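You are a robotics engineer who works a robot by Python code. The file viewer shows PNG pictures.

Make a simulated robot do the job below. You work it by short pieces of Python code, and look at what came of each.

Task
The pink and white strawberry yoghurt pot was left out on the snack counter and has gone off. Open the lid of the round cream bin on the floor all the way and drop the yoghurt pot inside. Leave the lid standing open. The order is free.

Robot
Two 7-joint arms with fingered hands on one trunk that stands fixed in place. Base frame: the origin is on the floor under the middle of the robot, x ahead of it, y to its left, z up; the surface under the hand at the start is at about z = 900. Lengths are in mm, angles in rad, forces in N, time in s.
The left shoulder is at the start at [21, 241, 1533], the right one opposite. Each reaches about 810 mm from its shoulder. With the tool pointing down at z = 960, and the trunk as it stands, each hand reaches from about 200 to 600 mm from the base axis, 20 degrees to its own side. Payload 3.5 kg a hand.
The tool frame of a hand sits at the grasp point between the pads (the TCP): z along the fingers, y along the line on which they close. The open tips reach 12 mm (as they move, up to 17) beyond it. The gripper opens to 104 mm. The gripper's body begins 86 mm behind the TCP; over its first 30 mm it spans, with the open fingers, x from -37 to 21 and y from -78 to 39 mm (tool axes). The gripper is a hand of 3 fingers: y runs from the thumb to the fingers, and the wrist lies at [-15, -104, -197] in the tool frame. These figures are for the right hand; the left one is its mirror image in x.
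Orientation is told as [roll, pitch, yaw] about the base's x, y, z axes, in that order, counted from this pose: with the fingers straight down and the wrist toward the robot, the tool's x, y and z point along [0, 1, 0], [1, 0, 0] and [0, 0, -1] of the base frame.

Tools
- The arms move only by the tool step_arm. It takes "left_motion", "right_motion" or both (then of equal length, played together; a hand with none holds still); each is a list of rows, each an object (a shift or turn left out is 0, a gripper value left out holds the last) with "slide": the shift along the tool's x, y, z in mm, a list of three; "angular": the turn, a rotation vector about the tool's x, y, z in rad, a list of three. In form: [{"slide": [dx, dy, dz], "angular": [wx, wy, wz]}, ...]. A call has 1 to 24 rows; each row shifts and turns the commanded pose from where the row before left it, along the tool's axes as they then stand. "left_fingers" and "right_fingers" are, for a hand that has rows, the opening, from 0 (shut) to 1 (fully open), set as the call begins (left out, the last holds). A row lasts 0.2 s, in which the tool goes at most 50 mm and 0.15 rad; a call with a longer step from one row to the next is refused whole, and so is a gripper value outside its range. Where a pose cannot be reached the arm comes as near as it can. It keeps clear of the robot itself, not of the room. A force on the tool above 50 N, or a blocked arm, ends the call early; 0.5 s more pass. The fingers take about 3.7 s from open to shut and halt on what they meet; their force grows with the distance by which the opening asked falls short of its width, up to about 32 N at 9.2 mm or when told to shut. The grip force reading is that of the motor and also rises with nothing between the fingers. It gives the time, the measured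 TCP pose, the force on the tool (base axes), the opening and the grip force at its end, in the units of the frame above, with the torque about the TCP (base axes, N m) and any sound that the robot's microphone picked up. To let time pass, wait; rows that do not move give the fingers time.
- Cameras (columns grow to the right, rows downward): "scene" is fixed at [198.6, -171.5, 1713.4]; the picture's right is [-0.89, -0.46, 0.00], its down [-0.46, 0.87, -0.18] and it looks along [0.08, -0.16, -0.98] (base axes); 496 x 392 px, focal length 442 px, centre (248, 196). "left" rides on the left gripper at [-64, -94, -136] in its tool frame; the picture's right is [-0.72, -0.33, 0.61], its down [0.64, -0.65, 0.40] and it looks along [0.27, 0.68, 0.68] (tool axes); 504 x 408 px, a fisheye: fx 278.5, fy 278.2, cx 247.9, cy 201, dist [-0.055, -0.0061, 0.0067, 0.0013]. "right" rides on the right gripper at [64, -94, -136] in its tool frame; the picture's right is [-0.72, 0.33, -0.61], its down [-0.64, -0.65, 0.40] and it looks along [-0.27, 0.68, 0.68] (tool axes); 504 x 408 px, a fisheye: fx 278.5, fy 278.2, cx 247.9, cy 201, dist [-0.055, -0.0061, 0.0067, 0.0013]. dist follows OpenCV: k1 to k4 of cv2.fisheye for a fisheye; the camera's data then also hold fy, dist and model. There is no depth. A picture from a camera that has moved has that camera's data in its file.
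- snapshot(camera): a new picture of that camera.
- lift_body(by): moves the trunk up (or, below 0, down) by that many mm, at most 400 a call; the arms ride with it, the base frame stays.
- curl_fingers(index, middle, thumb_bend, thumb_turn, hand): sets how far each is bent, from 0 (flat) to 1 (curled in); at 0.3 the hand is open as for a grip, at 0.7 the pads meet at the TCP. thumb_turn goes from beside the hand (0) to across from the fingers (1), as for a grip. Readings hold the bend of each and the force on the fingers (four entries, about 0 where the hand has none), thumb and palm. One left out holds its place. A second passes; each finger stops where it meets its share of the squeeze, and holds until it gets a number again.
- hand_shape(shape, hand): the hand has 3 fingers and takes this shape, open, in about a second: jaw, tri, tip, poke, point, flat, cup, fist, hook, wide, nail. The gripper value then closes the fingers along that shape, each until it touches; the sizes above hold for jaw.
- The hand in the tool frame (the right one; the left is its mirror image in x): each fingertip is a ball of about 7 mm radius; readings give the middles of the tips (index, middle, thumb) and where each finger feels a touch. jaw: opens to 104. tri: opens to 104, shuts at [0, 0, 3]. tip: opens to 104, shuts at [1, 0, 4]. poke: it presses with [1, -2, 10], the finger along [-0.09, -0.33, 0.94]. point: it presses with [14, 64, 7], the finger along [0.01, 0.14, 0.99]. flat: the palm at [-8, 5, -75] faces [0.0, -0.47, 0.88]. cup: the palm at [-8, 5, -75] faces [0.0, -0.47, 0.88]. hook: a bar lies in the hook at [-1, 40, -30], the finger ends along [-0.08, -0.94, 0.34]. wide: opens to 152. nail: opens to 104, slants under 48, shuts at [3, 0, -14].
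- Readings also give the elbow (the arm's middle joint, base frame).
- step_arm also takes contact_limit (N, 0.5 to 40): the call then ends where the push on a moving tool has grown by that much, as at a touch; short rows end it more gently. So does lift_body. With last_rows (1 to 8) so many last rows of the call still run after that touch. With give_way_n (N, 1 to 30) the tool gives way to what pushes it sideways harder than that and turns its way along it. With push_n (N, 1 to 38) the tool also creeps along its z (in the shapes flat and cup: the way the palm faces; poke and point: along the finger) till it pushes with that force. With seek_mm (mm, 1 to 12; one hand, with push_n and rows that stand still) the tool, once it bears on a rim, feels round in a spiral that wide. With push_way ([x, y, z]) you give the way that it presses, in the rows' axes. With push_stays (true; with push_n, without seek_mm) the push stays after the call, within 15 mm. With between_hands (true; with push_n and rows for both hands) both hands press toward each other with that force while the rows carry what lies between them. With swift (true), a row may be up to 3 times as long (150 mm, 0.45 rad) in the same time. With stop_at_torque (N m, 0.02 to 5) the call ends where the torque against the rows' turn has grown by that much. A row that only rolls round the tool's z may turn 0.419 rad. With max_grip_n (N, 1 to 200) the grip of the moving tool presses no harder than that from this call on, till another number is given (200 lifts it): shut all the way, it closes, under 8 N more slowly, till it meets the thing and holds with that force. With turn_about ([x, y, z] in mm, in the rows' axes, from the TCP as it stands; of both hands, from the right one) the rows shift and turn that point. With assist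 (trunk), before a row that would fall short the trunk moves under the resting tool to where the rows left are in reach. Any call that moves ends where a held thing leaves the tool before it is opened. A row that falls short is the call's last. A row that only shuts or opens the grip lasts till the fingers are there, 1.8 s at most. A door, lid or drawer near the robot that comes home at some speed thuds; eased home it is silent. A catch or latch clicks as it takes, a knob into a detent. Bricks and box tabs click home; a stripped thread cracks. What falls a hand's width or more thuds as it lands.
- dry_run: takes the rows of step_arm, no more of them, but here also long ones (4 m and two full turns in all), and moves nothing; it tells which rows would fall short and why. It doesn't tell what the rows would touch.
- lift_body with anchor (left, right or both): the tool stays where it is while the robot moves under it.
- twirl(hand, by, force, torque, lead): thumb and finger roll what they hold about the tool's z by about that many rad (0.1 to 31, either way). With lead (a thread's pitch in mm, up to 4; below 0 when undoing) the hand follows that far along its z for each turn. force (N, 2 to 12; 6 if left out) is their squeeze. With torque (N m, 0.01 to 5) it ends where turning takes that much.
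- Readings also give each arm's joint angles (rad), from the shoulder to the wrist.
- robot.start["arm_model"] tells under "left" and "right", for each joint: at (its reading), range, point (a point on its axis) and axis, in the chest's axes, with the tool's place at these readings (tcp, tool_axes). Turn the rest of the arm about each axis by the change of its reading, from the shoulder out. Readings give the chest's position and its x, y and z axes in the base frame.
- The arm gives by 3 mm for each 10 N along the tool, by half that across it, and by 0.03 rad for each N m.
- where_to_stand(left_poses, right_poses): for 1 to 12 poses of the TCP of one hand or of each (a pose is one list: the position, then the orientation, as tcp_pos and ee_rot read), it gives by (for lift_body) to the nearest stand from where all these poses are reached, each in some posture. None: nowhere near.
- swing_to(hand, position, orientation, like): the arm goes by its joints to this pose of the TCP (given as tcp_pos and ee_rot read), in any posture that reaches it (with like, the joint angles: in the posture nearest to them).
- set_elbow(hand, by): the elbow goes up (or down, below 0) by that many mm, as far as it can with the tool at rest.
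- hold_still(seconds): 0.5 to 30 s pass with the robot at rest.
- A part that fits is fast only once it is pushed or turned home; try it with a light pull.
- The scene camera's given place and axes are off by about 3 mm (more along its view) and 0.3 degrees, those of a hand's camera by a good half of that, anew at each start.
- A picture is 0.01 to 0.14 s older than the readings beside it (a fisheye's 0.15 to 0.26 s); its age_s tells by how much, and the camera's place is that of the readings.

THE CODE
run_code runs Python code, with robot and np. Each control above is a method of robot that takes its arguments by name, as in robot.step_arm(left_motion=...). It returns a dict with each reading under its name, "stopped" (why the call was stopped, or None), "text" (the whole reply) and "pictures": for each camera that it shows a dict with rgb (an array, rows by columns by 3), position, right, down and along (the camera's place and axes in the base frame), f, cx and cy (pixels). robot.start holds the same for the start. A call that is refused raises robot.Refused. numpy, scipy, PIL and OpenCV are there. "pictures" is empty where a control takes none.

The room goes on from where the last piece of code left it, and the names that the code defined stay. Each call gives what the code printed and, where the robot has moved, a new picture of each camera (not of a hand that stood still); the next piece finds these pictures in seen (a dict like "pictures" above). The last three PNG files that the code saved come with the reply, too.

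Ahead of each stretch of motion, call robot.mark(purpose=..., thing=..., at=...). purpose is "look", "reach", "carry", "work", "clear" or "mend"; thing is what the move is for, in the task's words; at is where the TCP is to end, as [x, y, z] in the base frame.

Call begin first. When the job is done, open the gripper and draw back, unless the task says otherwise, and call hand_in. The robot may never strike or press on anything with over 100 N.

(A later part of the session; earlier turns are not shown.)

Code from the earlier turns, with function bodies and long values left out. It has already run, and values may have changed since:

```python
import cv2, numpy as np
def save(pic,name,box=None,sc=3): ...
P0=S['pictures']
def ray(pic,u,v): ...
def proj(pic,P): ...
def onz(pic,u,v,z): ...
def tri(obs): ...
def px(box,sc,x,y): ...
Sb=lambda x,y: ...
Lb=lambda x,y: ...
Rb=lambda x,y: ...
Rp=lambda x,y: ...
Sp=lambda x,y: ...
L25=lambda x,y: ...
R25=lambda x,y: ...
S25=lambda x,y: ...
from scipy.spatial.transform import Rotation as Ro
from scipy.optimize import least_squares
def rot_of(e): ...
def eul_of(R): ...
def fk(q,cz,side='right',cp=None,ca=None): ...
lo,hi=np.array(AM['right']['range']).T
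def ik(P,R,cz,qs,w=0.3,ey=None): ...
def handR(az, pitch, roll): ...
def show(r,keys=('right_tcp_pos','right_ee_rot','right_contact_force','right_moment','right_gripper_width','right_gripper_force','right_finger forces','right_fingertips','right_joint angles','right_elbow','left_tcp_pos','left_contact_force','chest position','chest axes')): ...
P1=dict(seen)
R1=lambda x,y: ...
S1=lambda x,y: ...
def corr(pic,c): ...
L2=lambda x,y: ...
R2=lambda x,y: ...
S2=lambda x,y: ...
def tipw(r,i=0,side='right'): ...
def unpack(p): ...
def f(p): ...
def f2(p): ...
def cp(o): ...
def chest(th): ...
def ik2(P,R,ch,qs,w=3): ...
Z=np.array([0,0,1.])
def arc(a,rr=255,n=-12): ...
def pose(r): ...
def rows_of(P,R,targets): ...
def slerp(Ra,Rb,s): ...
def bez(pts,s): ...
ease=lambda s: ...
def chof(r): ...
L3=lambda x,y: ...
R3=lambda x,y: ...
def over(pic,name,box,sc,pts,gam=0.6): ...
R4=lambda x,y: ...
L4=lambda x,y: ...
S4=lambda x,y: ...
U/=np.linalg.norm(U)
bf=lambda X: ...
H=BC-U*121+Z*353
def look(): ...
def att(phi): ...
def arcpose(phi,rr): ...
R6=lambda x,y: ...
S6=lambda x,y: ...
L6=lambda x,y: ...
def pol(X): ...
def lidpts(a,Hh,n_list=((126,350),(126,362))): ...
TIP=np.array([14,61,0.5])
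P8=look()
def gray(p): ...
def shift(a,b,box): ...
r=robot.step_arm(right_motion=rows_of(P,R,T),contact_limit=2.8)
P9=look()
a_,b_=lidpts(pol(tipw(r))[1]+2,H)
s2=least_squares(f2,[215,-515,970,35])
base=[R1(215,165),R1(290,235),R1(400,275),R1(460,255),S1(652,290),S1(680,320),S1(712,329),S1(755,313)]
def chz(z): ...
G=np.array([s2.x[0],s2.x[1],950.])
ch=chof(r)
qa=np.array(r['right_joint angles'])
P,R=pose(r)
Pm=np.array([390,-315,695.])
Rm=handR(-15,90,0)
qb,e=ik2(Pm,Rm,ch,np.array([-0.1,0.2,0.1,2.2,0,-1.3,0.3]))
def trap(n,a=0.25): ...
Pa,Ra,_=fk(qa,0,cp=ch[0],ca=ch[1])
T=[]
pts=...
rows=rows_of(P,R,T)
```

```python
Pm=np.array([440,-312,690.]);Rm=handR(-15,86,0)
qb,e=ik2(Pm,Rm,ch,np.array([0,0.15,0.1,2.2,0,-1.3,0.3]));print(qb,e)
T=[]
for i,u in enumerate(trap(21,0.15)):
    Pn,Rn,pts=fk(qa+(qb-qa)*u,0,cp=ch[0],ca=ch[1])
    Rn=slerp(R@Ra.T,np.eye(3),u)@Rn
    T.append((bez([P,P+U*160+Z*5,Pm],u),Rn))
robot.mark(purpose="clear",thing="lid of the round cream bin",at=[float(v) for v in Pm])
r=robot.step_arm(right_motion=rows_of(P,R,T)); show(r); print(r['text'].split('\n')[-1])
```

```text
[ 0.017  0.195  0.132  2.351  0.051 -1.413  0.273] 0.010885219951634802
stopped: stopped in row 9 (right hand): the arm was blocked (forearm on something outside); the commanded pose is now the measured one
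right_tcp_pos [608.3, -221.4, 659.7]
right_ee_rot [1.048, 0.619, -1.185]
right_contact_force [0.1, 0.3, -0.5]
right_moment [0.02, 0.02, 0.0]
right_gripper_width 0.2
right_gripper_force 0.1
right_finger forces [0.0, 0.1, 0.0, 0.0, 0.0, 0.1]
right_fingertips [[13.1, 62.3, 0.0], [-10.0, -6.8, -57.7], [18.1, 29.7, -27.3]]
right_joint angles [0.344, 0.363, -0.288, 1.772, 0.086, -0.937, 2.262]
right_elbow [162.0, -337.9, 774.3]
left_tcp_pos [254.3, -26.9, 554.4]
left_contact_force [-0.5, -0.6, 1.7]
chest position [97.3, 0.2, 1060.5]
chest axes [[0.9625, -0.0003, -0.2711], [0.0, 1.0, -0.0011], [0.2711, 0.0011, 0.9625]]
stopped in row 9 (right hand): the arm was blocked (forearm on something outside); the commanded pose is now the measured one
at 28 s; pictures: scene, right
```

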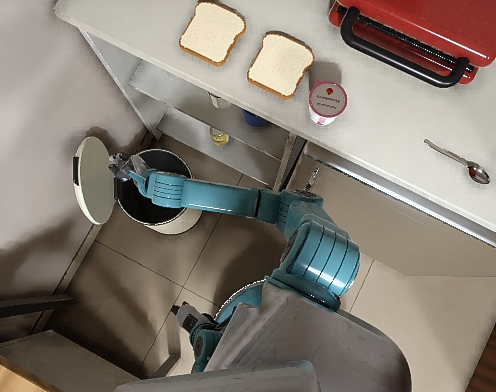

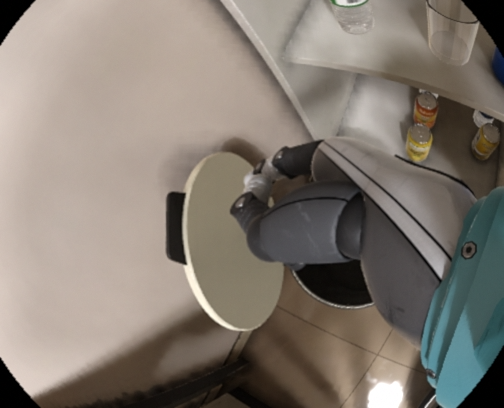

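```python
print(r['text'])
robot.mark(purpose="mend",thing="right elbow, away from the fridge handle",at=[float(v) for v in r['right_tcp_pos']])
r=robot.set_elbow(hand='right',by=-18); show(r); print(r['text'].split('\n')[-1])
P10=look()
a=np.asarray(P0['scene']['rgb'])[110:260,250:496];b=np.asarray(P10['scene']['rgb'])[110:260,250:496]
save({'rgb':np.vstack([a,b])},'a.png',None,4)
```

```text
t: 28.0
left_tcp_pos: [254.3, -26.9, 554.4]
left_ee_rot: [0.001, 0.215, 0.0]
left_contact_force: [-0.5, -0.6, 1.7]
left_moment: [0.02, 0.02, 0.0]
left_gripper_width: 103.5
left_gripper_force: 0.1
left_shape: jaw
left_bend: [0.3, 0.3, 0.3, 0.97]
left_finger forces: [0.1, 0.1, 0.0, 0.0, 0.0, 0.1]
left_fingertips: [[-6.6, 57.8, 3.4], [11.3, 59.0, 4.7], [-0.8, -58.4, 1.9]]
left_joint angles: [0.302, 0.155, -1.339, 1.876, -0.358, -1.628, 1.306]
left_elbow: [132.2, 259.7, 755.9]
right_tcp_pos: [608.3, -221.4, 659.7]
right_ee_rot: [1.048, 0.619, -1.185]
right_contact_force: [0.1, 0.3, -0.5]
right_moment: [0.02, 0.02, 0.0]
right_gripper_width: 0.2
right_gripper_force: 0.1
right_shape: point
right_bend: [0.29, 1.0, 0.98, 0.87]
right_finger forces: [0.0, 0.1, 0.0, 0.0, 0.0, 0.1]
right_fingertips: [[13.1, 62.3, 0.0], [-10.0, -6.8, -57.7], [18.1, 29.7, -27.3]]
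right_joint angles: [0.344, 0.363, -0.288, 1.772, 0.086, -0.937, 2.262]
right_elbow: [162.0, -337.9, 774.3]
right joints allow a turn about the tool's z of: [2.793, -5.934]
the right forearm leant on something, up to 20 N
trunk travel left (down, up): [-155.0, 599.0]
chest position: [97.3, 0.2, 1060.5]
chest axes: [[0.9625, -0.0003, -0.2711], [0.0, 1.0, -0.0011], [0.2711, 0.0011, 0.9625]]
stops so far: 1
stopped in row 9 (right hand): the arm was blocked (forearm on something outside); the commanded pose is now the measured one
stopped: None
right_tcp_pos [610.2, -223.0, 660.1]
right_ee_rot [1.049, 0.621, -1.186]
right_contact_force [0.6, 0.2, -0.3]
right_moment [-0.01, 0.03, 0.05]
right_gripper_width 0.2
right_gripper_force 0.1
right_finger forces [0.0, 0.0, 0.1, 0.0, 0.0, 0.0]
right_fingertips [[13.1, 62.3, 0.0], [-10.0, -6.8, -57.7], [18.1, 29.7, -27.3]]
right_joint angles [0.307, 0.19, -0.117, 1.773, 0.084, -0.955, 2.025]
right_elbow [153.3, -295.0, 759.7]
left_tcp_pos [254.5, -27.3, 554.3]
left_contact_force [0.1, 0.9, 0.2]
chest position [97.3, 0.2, 1060.3]
chest axes [[0.9623, -0.0001, -0.2721], [0.0, 1.0, -0.0001], [0.2721, 0.0001, 0.9623]]
stops so far: 1
at 29 s; pictures: scene, a.png
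```

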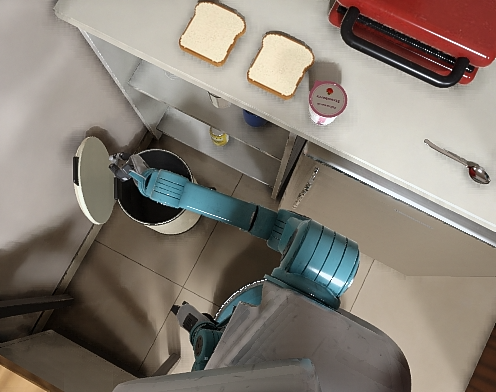

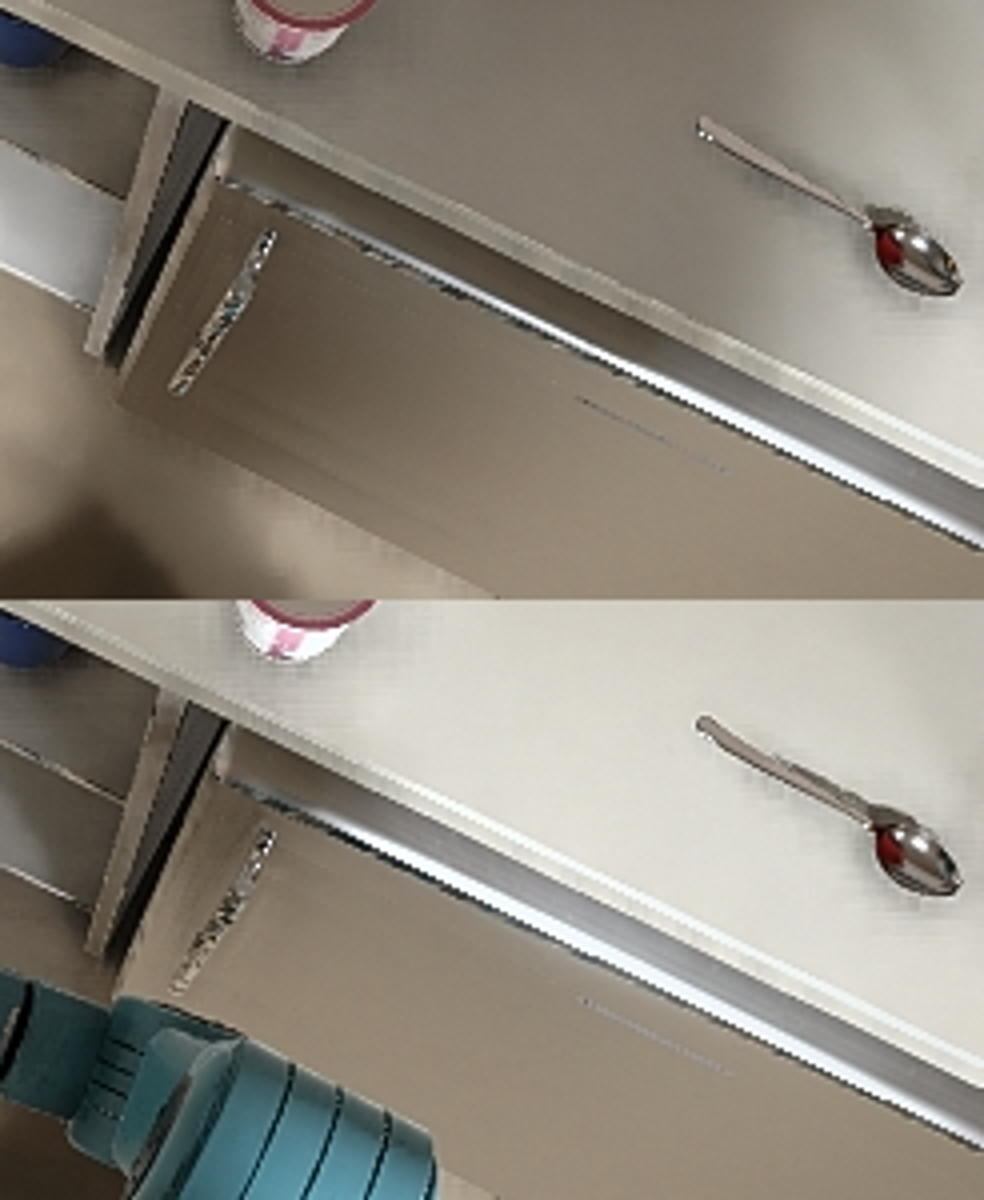

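```python
def ik3(P,R,ch,qs,ey,w=1):
    def f(q):
        p,r_,pts=fk(q,0,cp=ch[0],ca=ch[1])
        return np.concatenate([(p-P),300*Ro.from_matrix(r_@R.T).as_rotvec(),w*(q-qs),[0.2*(pts[3][1]-ey)]])
    s=least_squares(f,np.clip(qs,lo+.03,hi-.03),bounds=(lo+.02,hi-.02))
    return s.x,np.linalg.norm(s.fun[:6])
ch=chof(r);qa=np.array(r['right_joint angles'])
Pm=np.array([440,-305,690.]);Rm=handR(-18,86,0)
qb,e=ik3(Pm,Rm,ch,qb,-262);print(qb,e)
for u in np.linspace(0,1,9):
    Pn,Rn,pts=fk(qa+(qb-qa)*u,0,cp=ch[0],ca=ch[1])
    print(Pn.round(),'tip',bf(Pn+Rn@TIP),'wr',pts[5].round(),'cam',(Pn+Rn@[64,-94,-136]).round(),'elb',pts[3].round())
```

```text
[ 0.037  0.058  0.146  2.362 -0.053 -1.432  0.207] 0.0004935606268513953
[ 609. -222.  659.] tip [-45.   16.7 632.9] wr [ 430. -257.  789.] cam [ 527. -250.  814.] elb [ 154. -294.  759.]
[ 592. -225.  663.] tip [-35.   12.9 644.6] wr [ 419. -259.  800.] cam [ 515. -236.  822.] elb [ 145. -290.  757.]
[ 574. -230.  666.] tip [-23.3   8.9 655.2] wr [ 408. -262.  811.] cam [ 500. -224.  827.] elb [ 134. -286.  756.]
[ 555. -237.  669.] tip [ -9.6   4.6 664.5] wr [ 395. -265.  823.] cam [ 482. -215.  829.] elb [ 124. -282.  755.]
[ 534. -247.  671.] tip [  6.1   0.1 672.4] wr [ 382. -268.  834.] cam [ 462. -208.  829.] elb [ 114. -278.  754.]
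[ 512. -259.  675.] tip [ 23.9  -4.6 679.2] wr [ 369. -272.  845.] cam [ 440. -204.  827.] elb [ 104. -274.  754.]
[ 489. -273.  679.] tip [ 43.8  -9.6 684.8] wr [ 354. -276.  857.] cam [ 416. -204.  824.] elb [  94. -270.  754.]
[ 465. -289.  684.] tip [ 65.9 -14.9 689.6] wr [ 339. -280.  868.] cam [ 390. -206.  821.] elb [  83. -266.  755.]
[ 440. -305.  690.] tip [ 90.  -20.5 693.8] wr [ 323. -283.  880.] cam [ 362. -212.  819.] elb [  73. -262.  756.]
at 29 s; pictures: none, as the robot has not moved
```

```python
fl=lambda a:[float(v) for v in a]
G=np.array([215.2,-512.,951.])
robot.mark(purpose="reach",thing="strawberry yoghurt pot",at=fl(G))
r=robot.swing_to(hand='right',position=fl(Pm),orientation=fl(eul_of(Rm)),like=fl(qb)); show(r)
if r['stopped'] is None:
    r=robot.hand_shape(shape='jaw',hand='right'); print(r['stopped'],r['right_fingertips'],r['right_elbow'])
```

```text
stopped: None
right_tcp_pos [439.4, -304.4, 690.5]
right_ee_rot [0.002, -0.071, -0.316]
right_contact_force [0.0, -0.4, 0.1]
right_moment [-0.01, 0.01, -0.02]
right_gripper_width 0.2
right_gripper_force 0.0
right_finger forces [0.0, 0.1, 0.0, 0.0, 0.0, 0.0]
right_fingertips [[13.1, 62.3, 0.0], [-10.0, -6.8, -57.7], [18.1, 29.7, -27.3]]
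right_joint angles [0.033, 0.056, 0.145, 2.361, -0.056, -1.428, 0.211]
right_elbow [73.7, -261.2, 757.5]
left_tcp_pos [254.5, -27.4, 554.3]
left_contact_force [-0.6, -0.6, 0.1]
chest position [97.2, 0.2, 1060.5]
chest axes [[0.9624, 0.0, -0.2718], [0.0, 1.0, 0.0], [0.2718, 0.0, 0.9624]]
None [[5.3, 57.1, 2.5], [-10.6, 55.4, 5.8], [2.0, -54.9, 2.9]] [73.7, -261.2, 757.5]
at 32 s; pictures: scene, right
```

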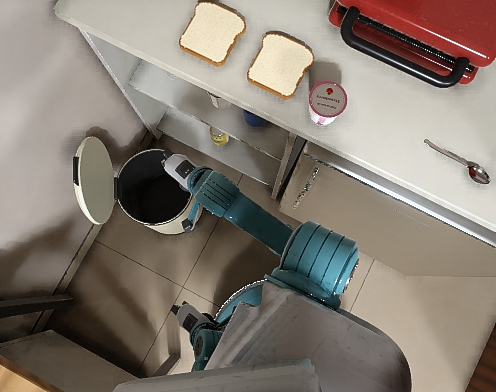

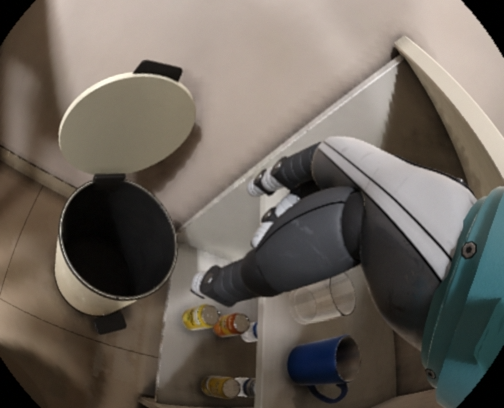

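```python
r=robot.lift_body(by=345); print(r['text'])
ch=chof(r);qa=np.array(r['right_joint angles'])
RG=handR(-60,90,0)
q,e=ik2(G,RG,ch,qa);print(q,e,fk(q,0,cp=ch[0],ca=ch[1])[2][3])
```

```text
t: 38.8
left_tcp_pos: [254.9, -27.6, 898.9]
left_ee_rot: [0.0, 0.212, 0.001]
left_contact_force: [0.7, 0.1, 0.1]
left_moment: [-0.03, -0.03, -0.01]
left_gripper_width: 103.5
left_gripper_force: 0.0
left_shape: jaw
left_bend: [0.3, 0.3, 0.3, 0.97]
left_finger forces: [0.1, 0.0, 0.0, 0.0, 0.1, 0.0]
left_fingertips: [[-6.6, 57.8, 3.4], [11.3, 59.0, 4.7], [-0.8, -58.4, 1.9]]
left_joint angles: [0.262, 0.133, -1.267, 1.73, -0.145, -1.546, 1.271]
left_elbow: [109.2, 253.7, 1113.0]
right_tcp_pos: [440.5, -304.5, 1034.1]
right_ee_rot: [0.004, -0.069, -0.316]
right_contact_force: [-0.8, 0.0, 1.5]
right_moment: [0.01, 0.03, 0.03]
right_gripper_width: 97.5
right_gripper_force: 0.0
right_shape: jaw
right_bend: [0.32, 0.3, 0.34, 0.98]
right_finger forces: [0.0, 0.0, 0.1, 0.0, 0.0, 0.0]
right_fingertips: [[6.6, 56.0, 3.9], [-10.4, 59.0, 4.6], [0.9, -58.6, 1.4]]
right_joint angles: [0.068, 0.037, 0.122, 2.054, -0.101, -1.401, 0.187]
right_elbow: [71.0, -255.3, 1107.0]
trunk travel left (down, up): [-500.0, 254.0]
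chest position: [7.2, 0.4, 1406.0]
chest axes: [[0.9997, 0.0, -0.0227], [0.0, 1.0, 0.0], [0.0227, 0.0, 0.9997]]
stops so far: 1
[-0.337 -0.044  0.766  2.087 -0.006 -1.183  0.374] 0.03264324838834325 [ -59.729 -246.776 1115.404]
at 39 s; pictures: scene, right, left
```

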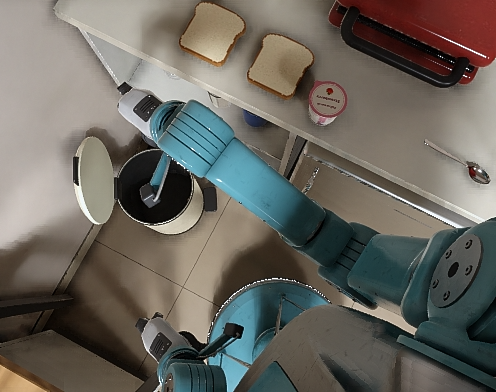

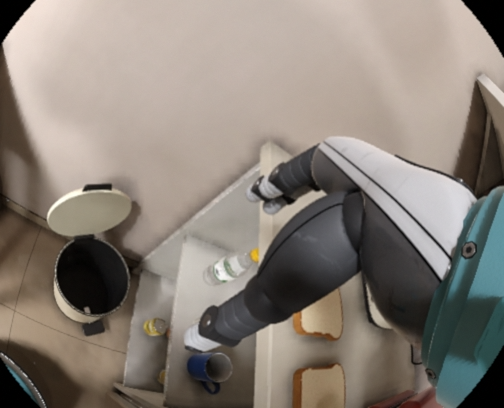

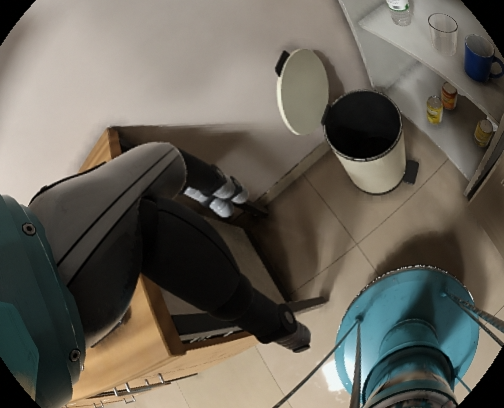

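```python
P,R=pose(r)
Gp=G+[0,0,42]
T=[(bez([P,[350,-450,1045],Gp+[0,0,45],Gp],u),slerp(R,RG,min(1,u/0.95))) for u in trap(14,0.35)]
rows=rows_of(P,R,T)
d=robot.dry_run(right_motion=rows)['text'];print(d)
if d.startswith('every row'):
    r=robot.step_arm(right_motion=rows,right_fingers=1.0); show(r)
    P11=look()
    circ=lambda c,rad,z:np.array([[c[0]+rad*np.cos(a),c[1]+rad*np.sin(a),z] for a in np.linspace(0,6.28,36)])
    pts=[(circ(G,34.5,968),'lime'),(circ(G,25.7,900),'cyan')]+[(tipw(r,i),'red') for i in range(3)]
    over(P11['right'],'a.png',(100,130,340,340),4,pts,0.7)
    over(P11['scene'],'b.png',(240,20,420,170),5,pts,0.7)
```

```text
every row is in reach
right fingertips at the last pose, as now bent (base frame): [[248.0, -558.0, 991.0], [235.0, -570.0, 991.0], [185.0, -462.0, 993.0]]
stopped: None
right_tcp_pos [214.8, -513.2, 995.3]
right_ee_rot [0.003, -0.007, -1.043]
right_contact_force [-0.4, 0.4, 0.7]
right_moment [0.01, -0.01, 0.0]
right_gripper_width 97.6
right_gripper_force 0.1
right_finger forces [0.0, 0.0, 0.0, 0.0, 0.1, 0.0]
right_fingertips [[6.6, 56.0, 3.9], [-10.4, 59.0, 4.6], [0.9, -58.6, 1.4]]
right_joint angles [-0.532, 0.218, 0.637, 2.225, 0.086, -1.319, 0.693]
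right_elbow [-103.8, -322.1, 1147.7]
left_tcp_pos [254.4, -28.2, 900.8]
left_contact_force [0.1, -1.5, -0.7]
chest position [8.6, 0.5, 1404.6]
chest axes [[0.9997, 0.0, -0.0229], [0.0, 1.0, 0.0001], [0.0229, -0.0001, 0.9997]]
at 44 s; pictures: scene, right, a.png, b.png
```

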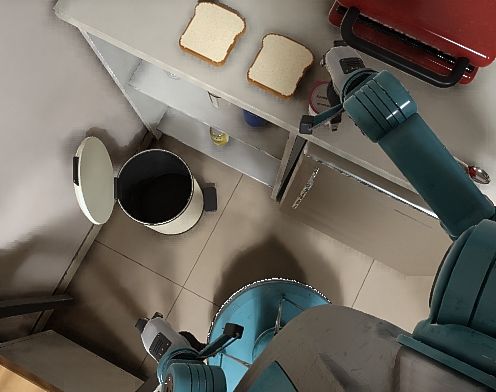

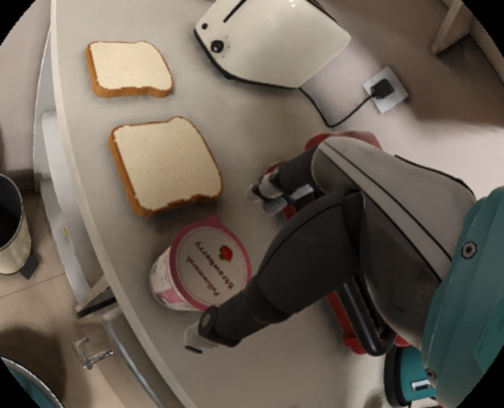

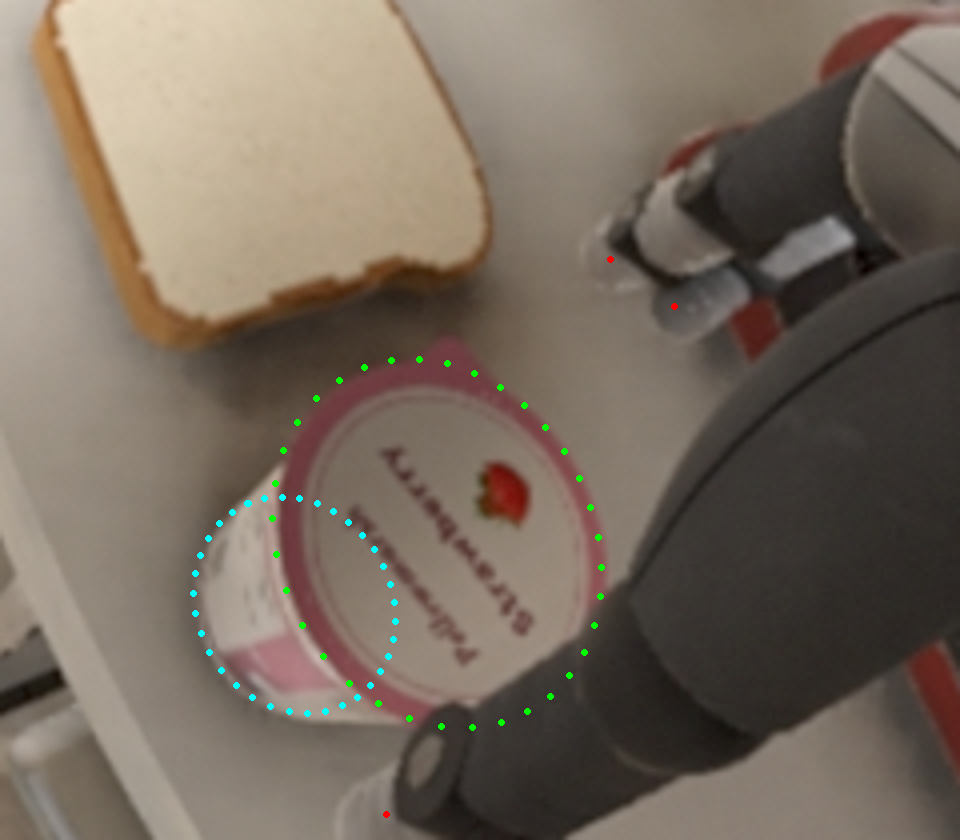

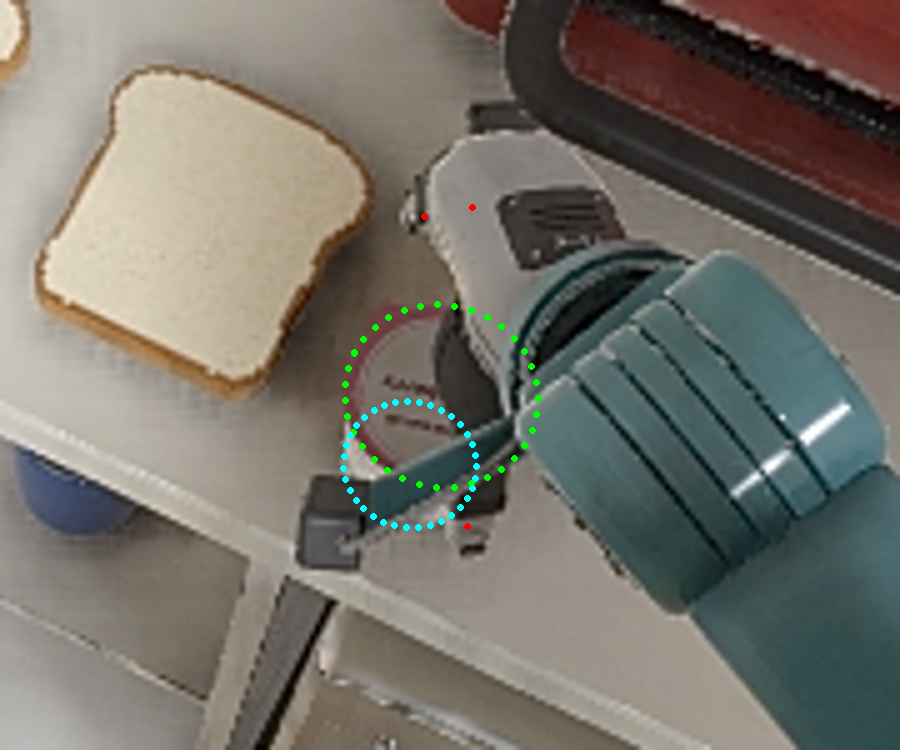

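```python
P,R=pose(r)
G=np.array([214.8,-512.3,951.])
T=[(P+(G-P)*u,R) for u in trap(5,0.4)]
r=robot.step_arm(right_motion=rows_of(P,R,T),right_fingers=0.85); print(r['stopped'],r['right_tcp_pos'],r['right_contact_force'],r['right_finger forces'])
if r['stopped'] is None and max(r['right_finger forces'])<0.5:
    r=robot.step_arm(right_motion=[{}],right_fingers=0.0,max_grip_n=8)
print('\n'.join(l for l in r['text'].split('\n') if not l.startswith('left')))
```

```text
None [213.3, -512.1, 951.4] [0.2, 1.1, 0.0] [0.0, 0.1, 0.0, 0.1, 0.0, 0.0]
t: 49.9
right_tcp_pos: [213.1, -511.9, 951.2]
right_ee_rot: [-0.001, -0.006, -1.042]
right_contact_force: [0.3, -0.2, -1.0]
right_mean force: [0.11, 0.04, -0.1]
right_moment: [-0.01, 0.0, 0.01]
right_gripper_width: 67.0
right_gripper_force: 7.6
right_shape: jaw
right_bend: [0.36, 0.49, 0.48, 0.99]
right_finger forces: [0.1, 4.6, 0.1, 0.0, 5.3, 0.0]
right_fingertips: [[4.7, 48.0, 5.9], [-11.5, 33.8, 4.0], [1.2, -35.2, 2.7]]
right_touch: [-, [-8.8, 30.3, 4.1], [1.0, -28.8, 2.2]]
right_joint angles: [-0.557, 0.227, 0.552, 2.089, 0.024, -1.166, 0.775]
right_elbow: [-112.5, -323.1, 1148.9]
right joints allow a turn about the tool's z of: [3.84, -1.047]
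trunk travel left (down, up): [-500.0, 254.0]
chest position: [9.2, -0.1, 1405.7]
chest axes: [[0.9997, 0.0, -0.0225], [0.0, 1.0, -0.0001], [0.0225, 0.0001, 0.9997]]
stops so far: 1
at 50 s; pictures: scene, right
```

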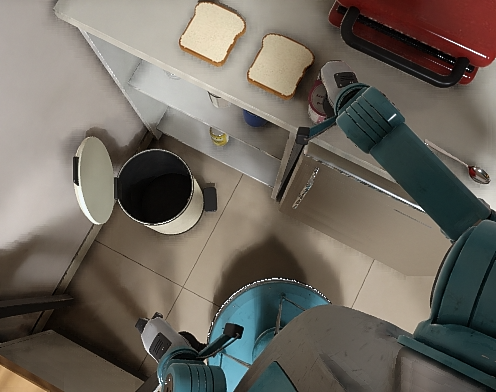

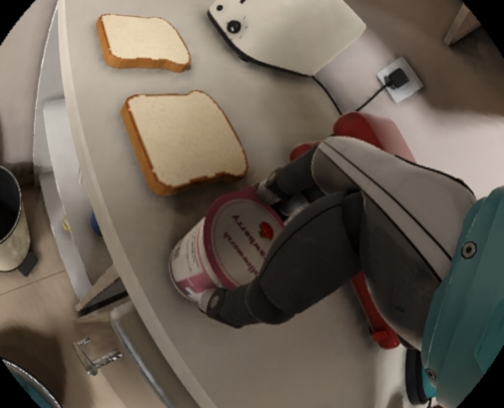

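```python
P12=look()
pts=[(circ(G,34.5,968),'lime'),(circ(G,25.7,900),'cyan')]+[(tipw(r,i),'red') for i in range(3)]
over(P12['right'],'a.png',(150,135,330,335),5,pts,0.6)
x=robot.snapshot(camera='right'); print({k:v for k,v in x.items() if k!='pictures'})
```

```text
{'stopped': None, 'text': 'taken', 'taken': ''}
at 50 s; pictures: a.png
```

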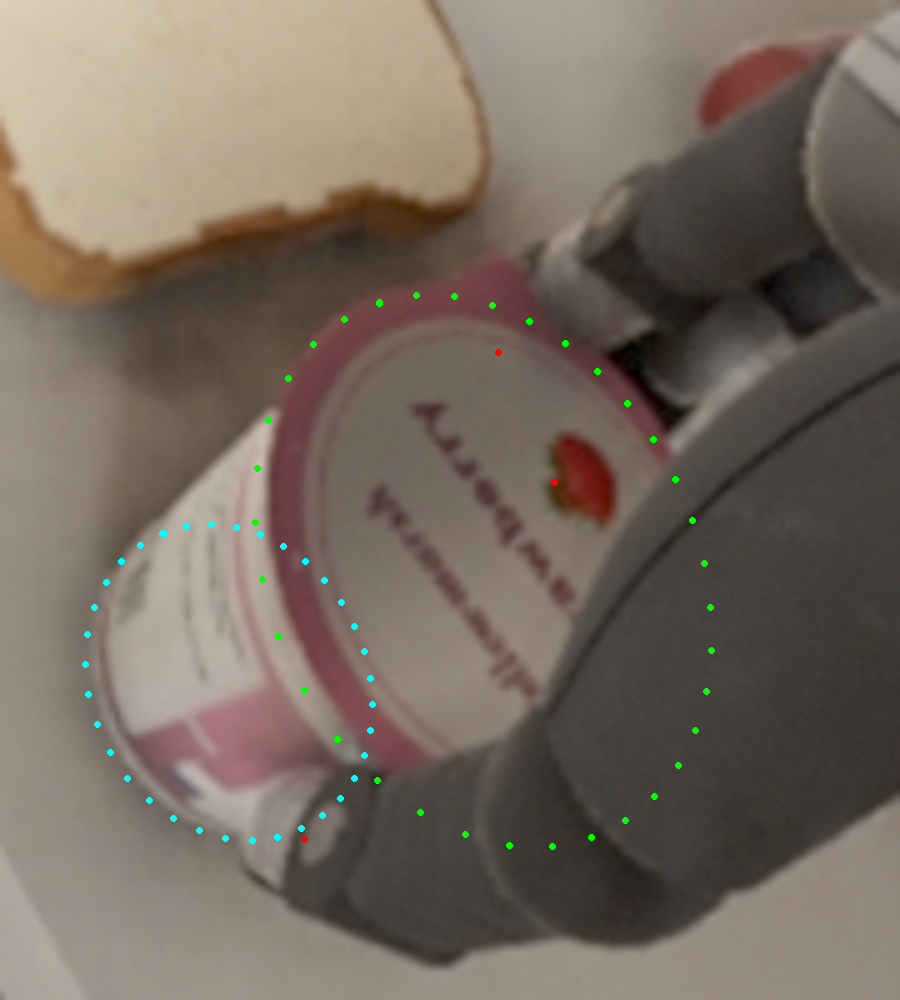

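```python
r=robot.curl_fingers(index=0.62,middle=0.62,thumb_bend=0.62,hand='right')
print('\n'.join(l for l in r['text'].split('\n') if not l.startswith('left')))
```

```text
t: 50.8
right_tcp_pos: [213.3, -512.2, 951.6]
right_ee_rot: [-0.001, -0.006, -1.042]
right_contact_force: [-0.2, -0.8, 1.8]
right_mean force: [-0.17, -0.14, 0.64]
right_moment: [0.03, -0.01, -0.03]
right_gripper_width: 63.0
right_gripper_force: 6.8
right_shape: fingers
right_bend: [0.39, 0.48, 0.52, 1.0]
right_finger forces: [4.4, 2.4, 0.0, 0.0, 6.6, 0.0]
right_fingertips: [[9.5, 42.9, 6.6], [-12.3, 34.8, 5.9], [1.0, -33.8, 4.1]]
right_touch: [[9.0, 34.9, -16.1], [-9.6, 30.2, 5.2], [-0.3, -28.9, 1.9]]
right_joint angles: [-0.557, 0.227, 0.553, 2.089, 0.026, -1.168, 0.775]
right_elbow: [-112.5, -323.1, 1148.9]
trunk travel left (down, up): [-500.0, 254.0]
chest position: [9.2, -0.2, 1405.7]
chest axes: [[0.9997, 0.0, -0.0225], [0.0, 1.0, 0.0], [0.0225, 0.0, 0.9997]]
stops so far: 1
at 51 s; pictures: scene, right
```

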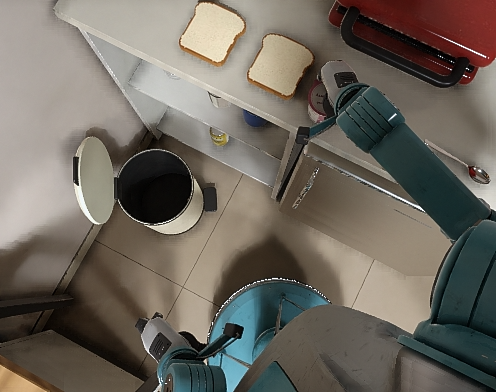

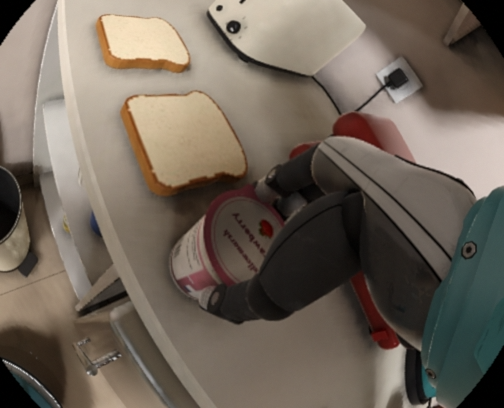

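```python
robot.mark(purpose="carry",thing="strawberry yoghurt pot",at=[580.,-285.,370.])
P,R=pose(r)
T=[(P+np.array([0,0,32.])*u,R) for u in trap(4,0.4)]
r=robot.step_arm(right_motion=rows_of(P,R,T)); print(r['stopped'],r['right_contact_force'],r['right_finger forces'],r['right_fingertips'],r.get('right_touch'))
ff=r['right_finger forces']
if r['stopped'] is None and ff[4]>3.5 and ff[0]+ff[1]>3.5 and r['right_gripper_width']>55:
    P,R=pose(r)
    Pc=np.array([552,-289,895.]);RB=handR(-8,80,0)
    T=[(bez([P,[300,-400,1010],[450,-320,980],Pc],u),slerp(R,RB,u)) for u in trap(16,0.35)]
    rows=rows_of(P,R,T)
    d=robot.dry_run(right_motion=rows)['text'];print(d)
    if d.startswith('every row'):
        r=robot.step_arm(right_motion=rows)
        print('\n'.join(l for l in r['text'].split('\n') if not l.startswith('left')))
```

```text
None [-0.1, 0.2, -0.4] [4.1, 2.2, 0.0, 0.0, 6.7, 0.1] [[9.5, 42.9, 6.6], [-12.3, 34.8, 5.9], [1.0, -33.8, 4.1]] [[8.6, 34.3, -14.8], [-10.1, 30.3, 5.0], [-0.3, -28.2, 0.7]]
every row is in reach
right fingertips at the last pose, as now bent (base frame): [[597.0, -287.0, 895.0], [586.0, -307.0, 895.0], [520.0, -284.0, 885.0]]
t: 55.6
right_tcp_pos: [552.3, -289.9, 894.9]
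right_ee_rot: [0.001, -0.174, -0.141]
right_contact_force: [-0.4, -0.8, -1.1]
right_moment: [0.02, -0.01, -0.03]
right_gripper_width: 62.9
right_gripper_force: 6.6
right_shape: fingers
right_bend: [0.4, 0.48, 0.53, 1.0]
right_finger forces: [4.1, 2.2, 0.0, 0.0, 6.9, 0.0]
right_fingertips: [[9.5, 42.9, 6.6], [-12.3, 34.8, 5.9], [1.0, -33.8, 4.1]]
right_touch: [[8.8, 34.6, -15.1], [-8.8, 30.2, 5.4], [0.1, -29.8, 0.7]]
right_joint angles: [0.326, 0.241, -0.22, 1.183, 0.0, -0.663, 0.408]
right_elbow: [143.8, -308.6, 1135.4]
right joints allow a turn about the tool's z of: [1.396, -0.698]
trunk travel left (down, up): [-500.0, 254.0]
chest position: [9.5, -0.3, 1405.6]
chest axes: [[0.9997, 0.0, -0.0227], [0.0, 1.0, 0.0001], [0.0227, -0.0001, 0.9997]]
stops so far: 1
at 56 s; pictures: scene, right
```

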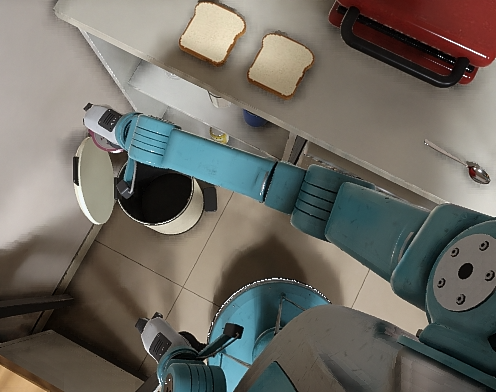

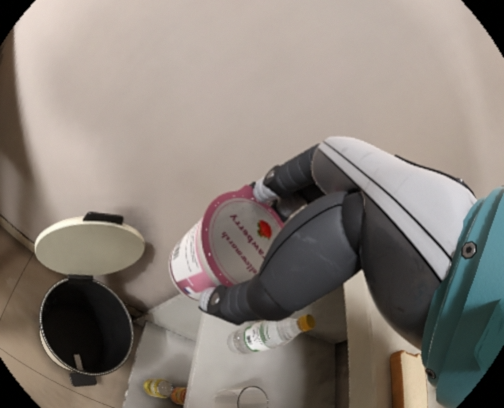

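```python
ch=chof(r);qa=np.array(r['right_joint angles'])
Pd=np.array([556,-285,840.])
qb,e=ik3(Pd,RB,ch,qa,-240);print(qb,e)
for z in (1300,1200,1100,1010):
    c2=chz(z);q,e2=ik2(Pd+[0,0,z-1406],RB,c2,qb);print(z,round(e2,1),q.round(2),fk(q,0,cp=c2[0],ca=c2[1])[2][3].round())
r=robot.swing_to(hand='right',position=fl(Pd),orientation=fl(eul_of(RB)),like=fl(qb)); show(r)
if r['stopped'] is None and r['right_elbow'][1]>-270 and r['right_finger forces'][4]>3.5:
    r=robot.lift_body(by=-395); print(r['text'])
```

```text
[ 0.407 -0.025  0.24   0.859 -0.054 -0.411 -0.084] 0.014888777419832855
1300 0.0 [ 0.43 -0.02  0.24  0.8  -0.06 -0.39 -0.08] [ 171. -242. 1035.]
1200 0.0 [ 0.36 -0.04  0.22  1.08 -0.02 -0.48 -0.09] [ 161. -236.  911.]
1100 0.0 [ 0.32 -0.04  0.21  1.27  0.01 -0.54 -0.09] [ 157. -233.  798.]
1010 0.0 [ 0.31 -0.05  0.19  1.41  0.02 -0.56 -0.09] [ 155. -232.  701.]
stopped: None
right_tcp_pos [556.5, -284.3, 840.1]
right_ee_rot [-0.002, -0.177, -0.138]
right_contact_force [0.2, -0.3, -1.9]
right_moment [-0.02, 0.0, 0.0]
right_gripper_width 62.9
right_gripper_force 6.5
right_finger forces [3.9, 2.2, 0.1, 0.1, 6.7, 0.1]
right_fingertips [[9.5, 42.9, 6.6], [-12.3, 34.8, 5.9], [1.0, -33.8, 4.1]]
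right_joint angles [0.414, -0.019, 0.23, 0.841, -0.058, -0.4, -0.07]
right_elbow [169.4, -239.5, 1137.7]
left_tcp_pos [254.5, -28.2, 900.8]
left_contact_force [0.4, -0.2, -1.1]
chest position [9.3, -0.4, 1405.8]
chest axes [[0.9997, 0.0, -0.0225], [0.0, 1.0, 0.0002], [0.0225, -0.0002, 0.9997]]
t: 62.4
left_tcp_pos: [246.7, -27.5, 498.0]
left_ee_rot: [0.0, 0.256, 0.0]
left_contact_force: [0.1, 0.0, 0.0]
left_moment: [0.02, 0.0, -0.05]
left_gripper_width: 103.5
left_gripper_force: 0.0
left_shape: jaw
left_bend: [0.3, 0.3, 0.3, 0.97]
left_finger forces: [0.0, 0.0, 0.0, 0.0, 0.0, 0.0]
left_fingertips: [[-6.6, 57.8, 3.4], [11.3, 59.0, 4.7], [-0.8, -58.4, 1.9]]
left_joint angles: [0.307, 0.159, -1.349, 1.883, -0.377, -1.628, 1.312]
left_elbow: [134.1, 260.7, 703.1]
right_tcp_pos: [556.9, -284.8, 444.5]
right_ee_rot: [-0.002, -0.178, -0.14]
right_contact_force: [-0.4, -1.4, -1.5]
right_moment: [0.02, -0.06, 0.01]
right_gripper_width: 62.9
right_gripper_force: 6.7
right_shape: fingers
right_bend: [0.4, 0.48, 0.53, 1.0]
right_finger forces: [4.0, 2.2, 0.1, 0.0, 6.7, 0.1]
right_fingertips: [[9.5, 42.9, 6.6], [-12.3, 34.8, 5.9], [1.0, -33.8, 4.1]]
right_touch: [[8.8, 35.2, -15.0], [-9.7, 29.6, 4.0], [-0.4, -29.3, 0.7]]
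right_joint angles: [0.297, -0.045, 0.192, 1.428, 0.024, -0.555, -0.084]
right_elbow: [153.0, -233.0, 703.6]
trunk travel left (down, up): [-105.0, 649.0]
chest position: [120.8, 0.2, 1011.6]
chest axes: [[0.9431, 0.0, -0.3324], [0.0, 1.0, 0.0], [0.3324, 0.0, 0.9431]]
stops so far: 1
at 62 s; pictures: scene, right, left
```

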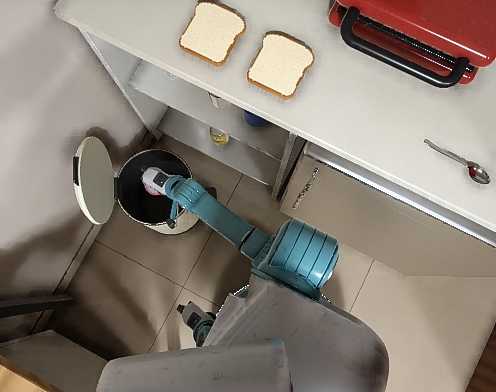

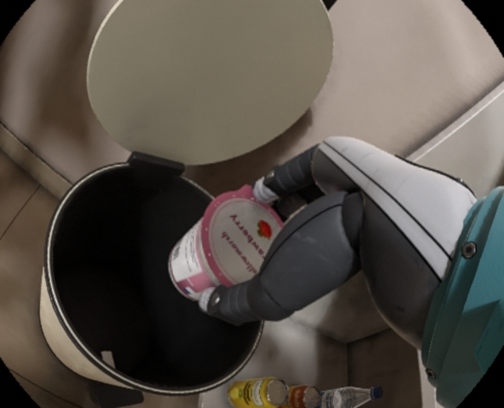

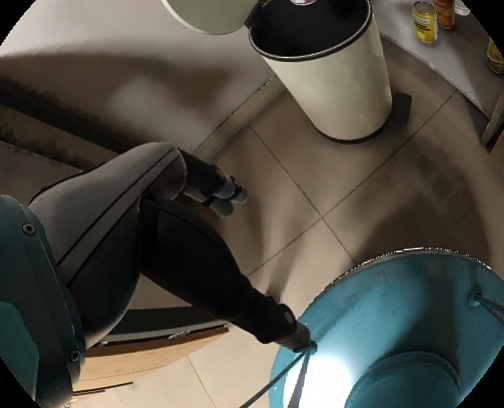

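```python
P,R=pose(r)
D=np.array([580,-283,355.])
robot.mark(purpose="carry",thing="strawberry yoghurt pot",at=fl(D))
T=[(bez([P,D+[-3,0,50],D],u),R) for u in trap(7,0.4)]
rows=rows_of(P,R,T)
d=robot.dry_run(right_motion=rows)['text'];print(d)
if d.startswith('every row'):
    r=robot.step_arm(right_motion=rows); show(r)
    if r['stopped'] is None and np.linalg.norm(np.array(r['right_tcp_pos'])-D)<12:
        robot.mark(purpose="clear",thing="strawberry yoghurt pot",at=[510.,-290.,540.])
        r=robot.step_arm(right_motion=[{}],right_fingers=1.0)
        print('\n'.join(l for l in r['text'].split('\n') if not l.startswith('left')))
```

```text
every row is in reach
right fingertips at the last pose, as now bent (base frame): [[623.0, -280.0, 356.0], [612.0, -300.0, 356.0], [546.0, -277.0, 346.0]]
stopped: None
right_tcp_pos [578.5, -283.0, 355.5]
right_ee_rot [-0.002, -0.178, -0.138]
right_contact_force [-0.2, -0.1, -0.8]
right_moment [-0.01, 0.02, 0.0]
right_gripper_width 62.9
right_gripper_force 6.4
right_finger forces [3.9, 2.2, 0.0, 0.1, 6.7, 0.1]
right_fingertips [[9.5, 42.9, 6.6], [-12.3, 34.8, 5.9], [1.0, -33.8, 4.1]]
right_joint angles [0.562, 0.012, 0.162, 0.723, -0.023, -0.12, -0.009]
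right_elbow [230.4, -246.8, 713.8]
left_tcp_pos [246.6, -27.4, 497.5]
left_contact_force [-0.8, -0.4, -0.3]
chest position [120.9, 0.2, 1011.3]
chest axes [[0.943, 0.0, -0.3328], [0.0, 1.0, 0.0], [0.3328, 0.0, 0.943]]
t: 65.8
right_tcp_pos: [578.7, -283.1, 355.9]
right_ee_rot: [-0.002, -0.178, -0.14]
right_contact_force: [-0.5, 1.2, -0.4]
right_mean force: [0.03, 0.02, -0.44]
right_moment: [0.03, 0.01, -0.02]
right_gripper_width: 98.5
right_gripper_force: 0.0
right_shape: jaw
right_bend: [0.3, 0.3, 0.33, 0.97]
right_finger forces: [0.1, 0.0, 0.0, 0.1, 0.0, 0.1]
right_fingertips: [[6.0, 58.0, 3.7], [-11.2, 59.0, 4.3], [0.5, -59.0, 2.9]]
right_joint angles: [0.564, 0.012, 0.162, 0.724, -0.023, -0.124, -0.009]
right_elbow: [230.4, -246.8, 713.8]
right joints allow a turn about the tool's z of: [0.175, 0.0]
trunk travel left (down, up): [-105.0, 649.0]
chest position: [120.7, 0.2, 1011.4]
chest axes: [[0.9431, 0.0, -0.3326], [0.0, 1.0, 0.0], [0.3326, 0.0, 0.9431]]
heard: thud
stops so far: 1
at 66 s; pictures: scene, right
```

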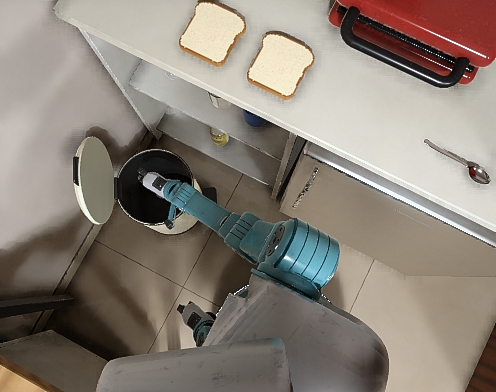

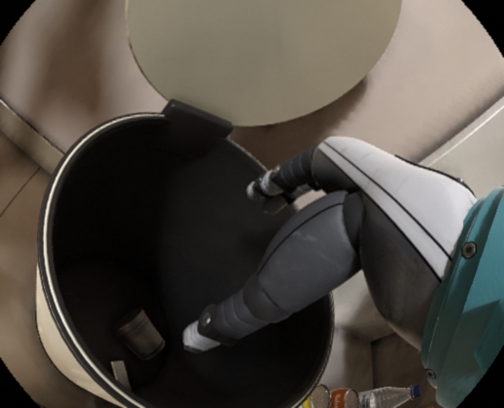

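```python
P13=dict(seen);P13['right']['name']='right'
P,R=pose(r)
E=np.array([490,-282,560.])
robot.mark(purpose="clear",thing="round cream bin",at=fl(E))
T=[(bez([P,P+[-10,0,120],E],u),R) for u in trap(9,0.35)]
r=robot.step_arm(right_motion=rows_of(P,R,T)); show(r); print(r['text'].split('\n')[-2:])
P14=look()
a_,b_=lidpts(95,H)
over(P13['right'],'a.png',(50,250,230,408),5,[],0.45)
over(P14['right'],'b.png',(0,30,300,408),3,[(a_[:48],'magenta')],0.5)
for nm,box in {'lid':(70,195,105,230),'lid top':(72,130,108,152)}.items(): print(nm,shift(P9['scene'],P14['scene'],box))
for nm,box in {'bread1':(175,0,250,70),'bread2':(243,55,295,105),'spoon':(420,135,495,190),'press':(370,45,480,92),'fridge':(285,140,345,190)}.items(): print(nm,shift(P1['scene'] if nm!='fridge' else P0['scene'],P14['scene'],box))
```

```text
stopped: None
right_tcp_pos [489.7, -282.3, 559.2]
right_ee_rot [-0.002, -0.178, -0.14]
right_contact_force [-0.9, 0.8, -0.2]
right_moment [0.0, -0.02, -0.01]
right_gripper_width 98.5
right_gripper_force 0.0
right_finger forces [0.1, 0.0, 0.0, 0.0, 0.0, 0.1]
right_fingertips [[6.0, 58.0, 3.7], [-11.2, 59.0, 4.3], [0.1, -59.7, 2.5]]
right_joint angles [0.021, 0.25, -0.037, 2.073, -0.038, -0.949, 0.36]
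right_elbow [73.9, -312.9, 719.1]
left_tcp_pos [246.3, -28.1, 498.5]
left_contact_force [-0.6, 0.3, -0.6]
chest position [120.6, 0.2, 1011.5]
chest axes [[0.9431, 0.0, -0.3324], [0.0, 1.0, 0.0], [0.3324, 0.0, 0.9431]]
['chest axes: [[0.9431, 0.0, -0.3324], [0.0, 1.0, 0.0], [0.3324, 0.0, 0.9431]]', 'stops so far: 1']
lid (array([0.21, 0.2 ], dtype=float32), 0.968)
lid top (array([ 0.07, -0.06], dtype=float32), 0.972)
bread1 (array([-0.03, -0.03], dtype=float32), 0.906)
bread2 (array([ 0.42, -0.19], dtype=float32), 0.746)
spoon (array([-0.57, -0.78], dtype=float32), 0.528)
press (array([0.45, 0.2 ], dtype=float32), 0.934)
fridge (array([-0.71, -1.02], dtype=float32), 0.637)
at 68 s; pictures: scene, right, a.png, b.png
```

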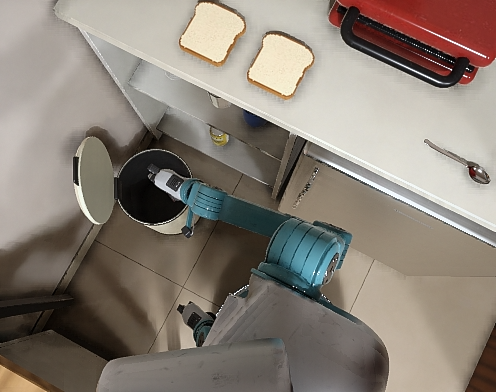

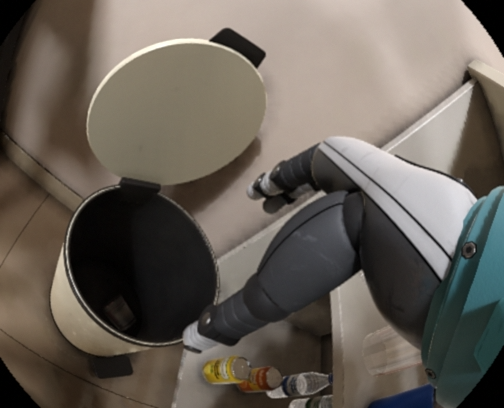

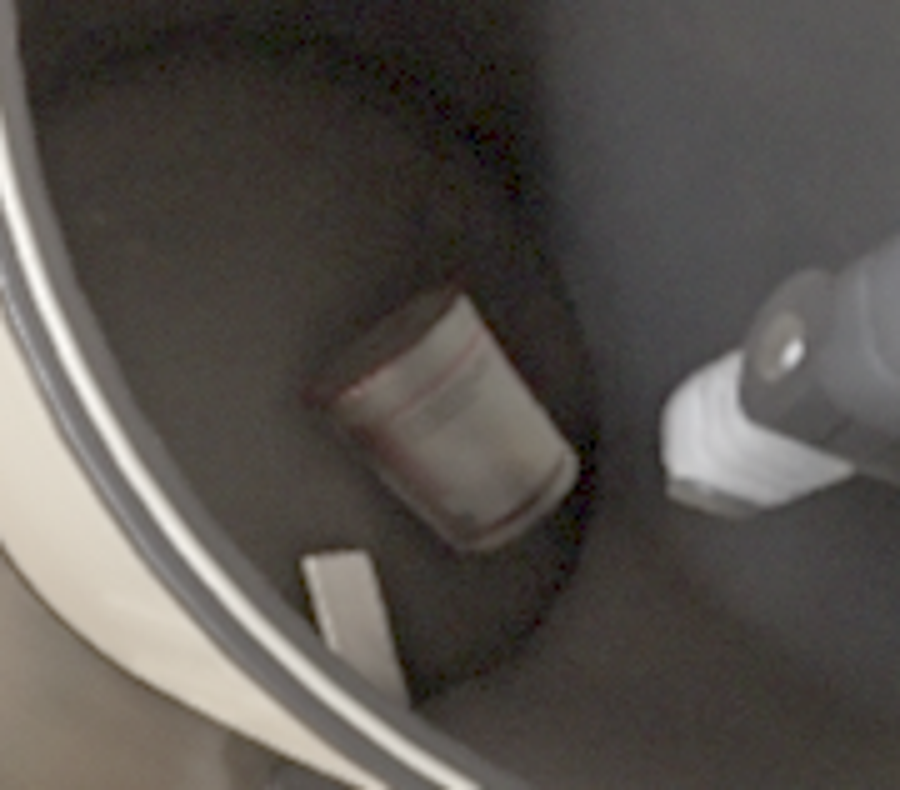

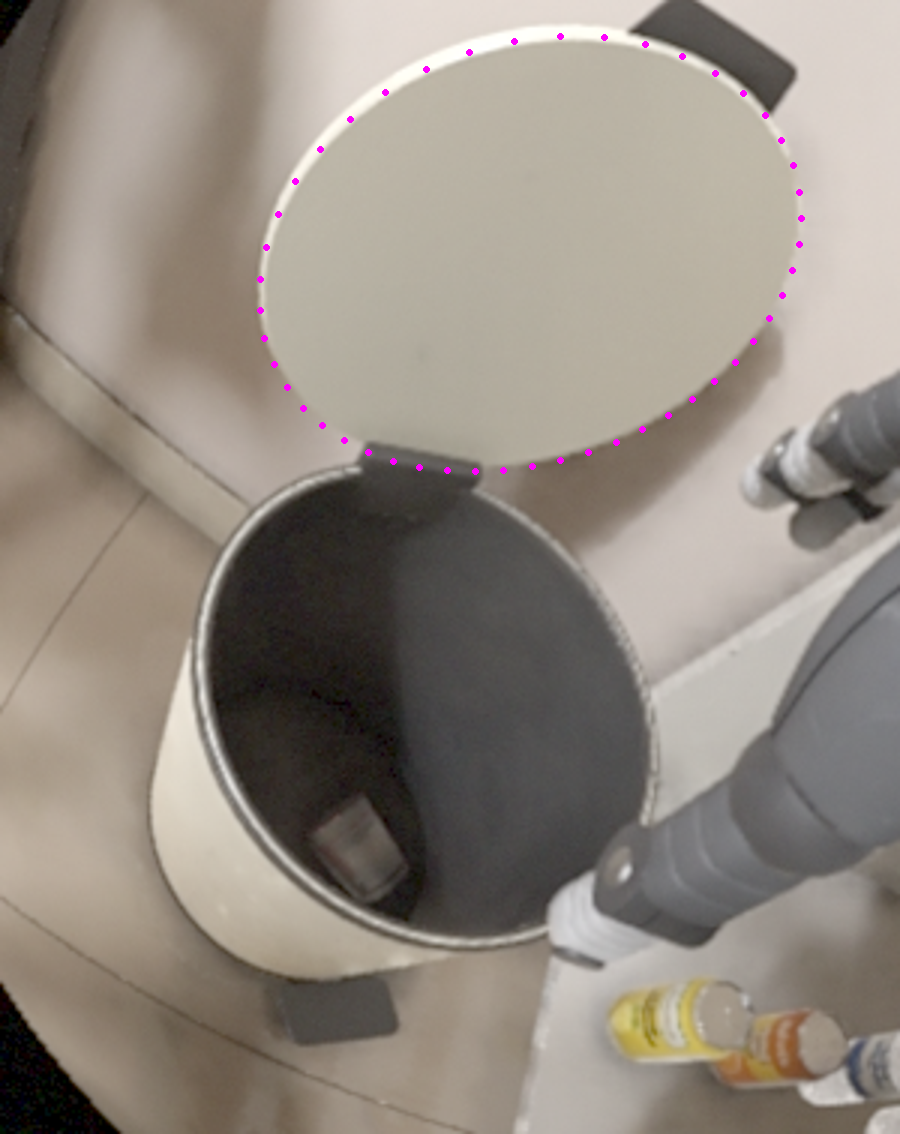

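Request:
hand_in()

```text
Handed in.
```

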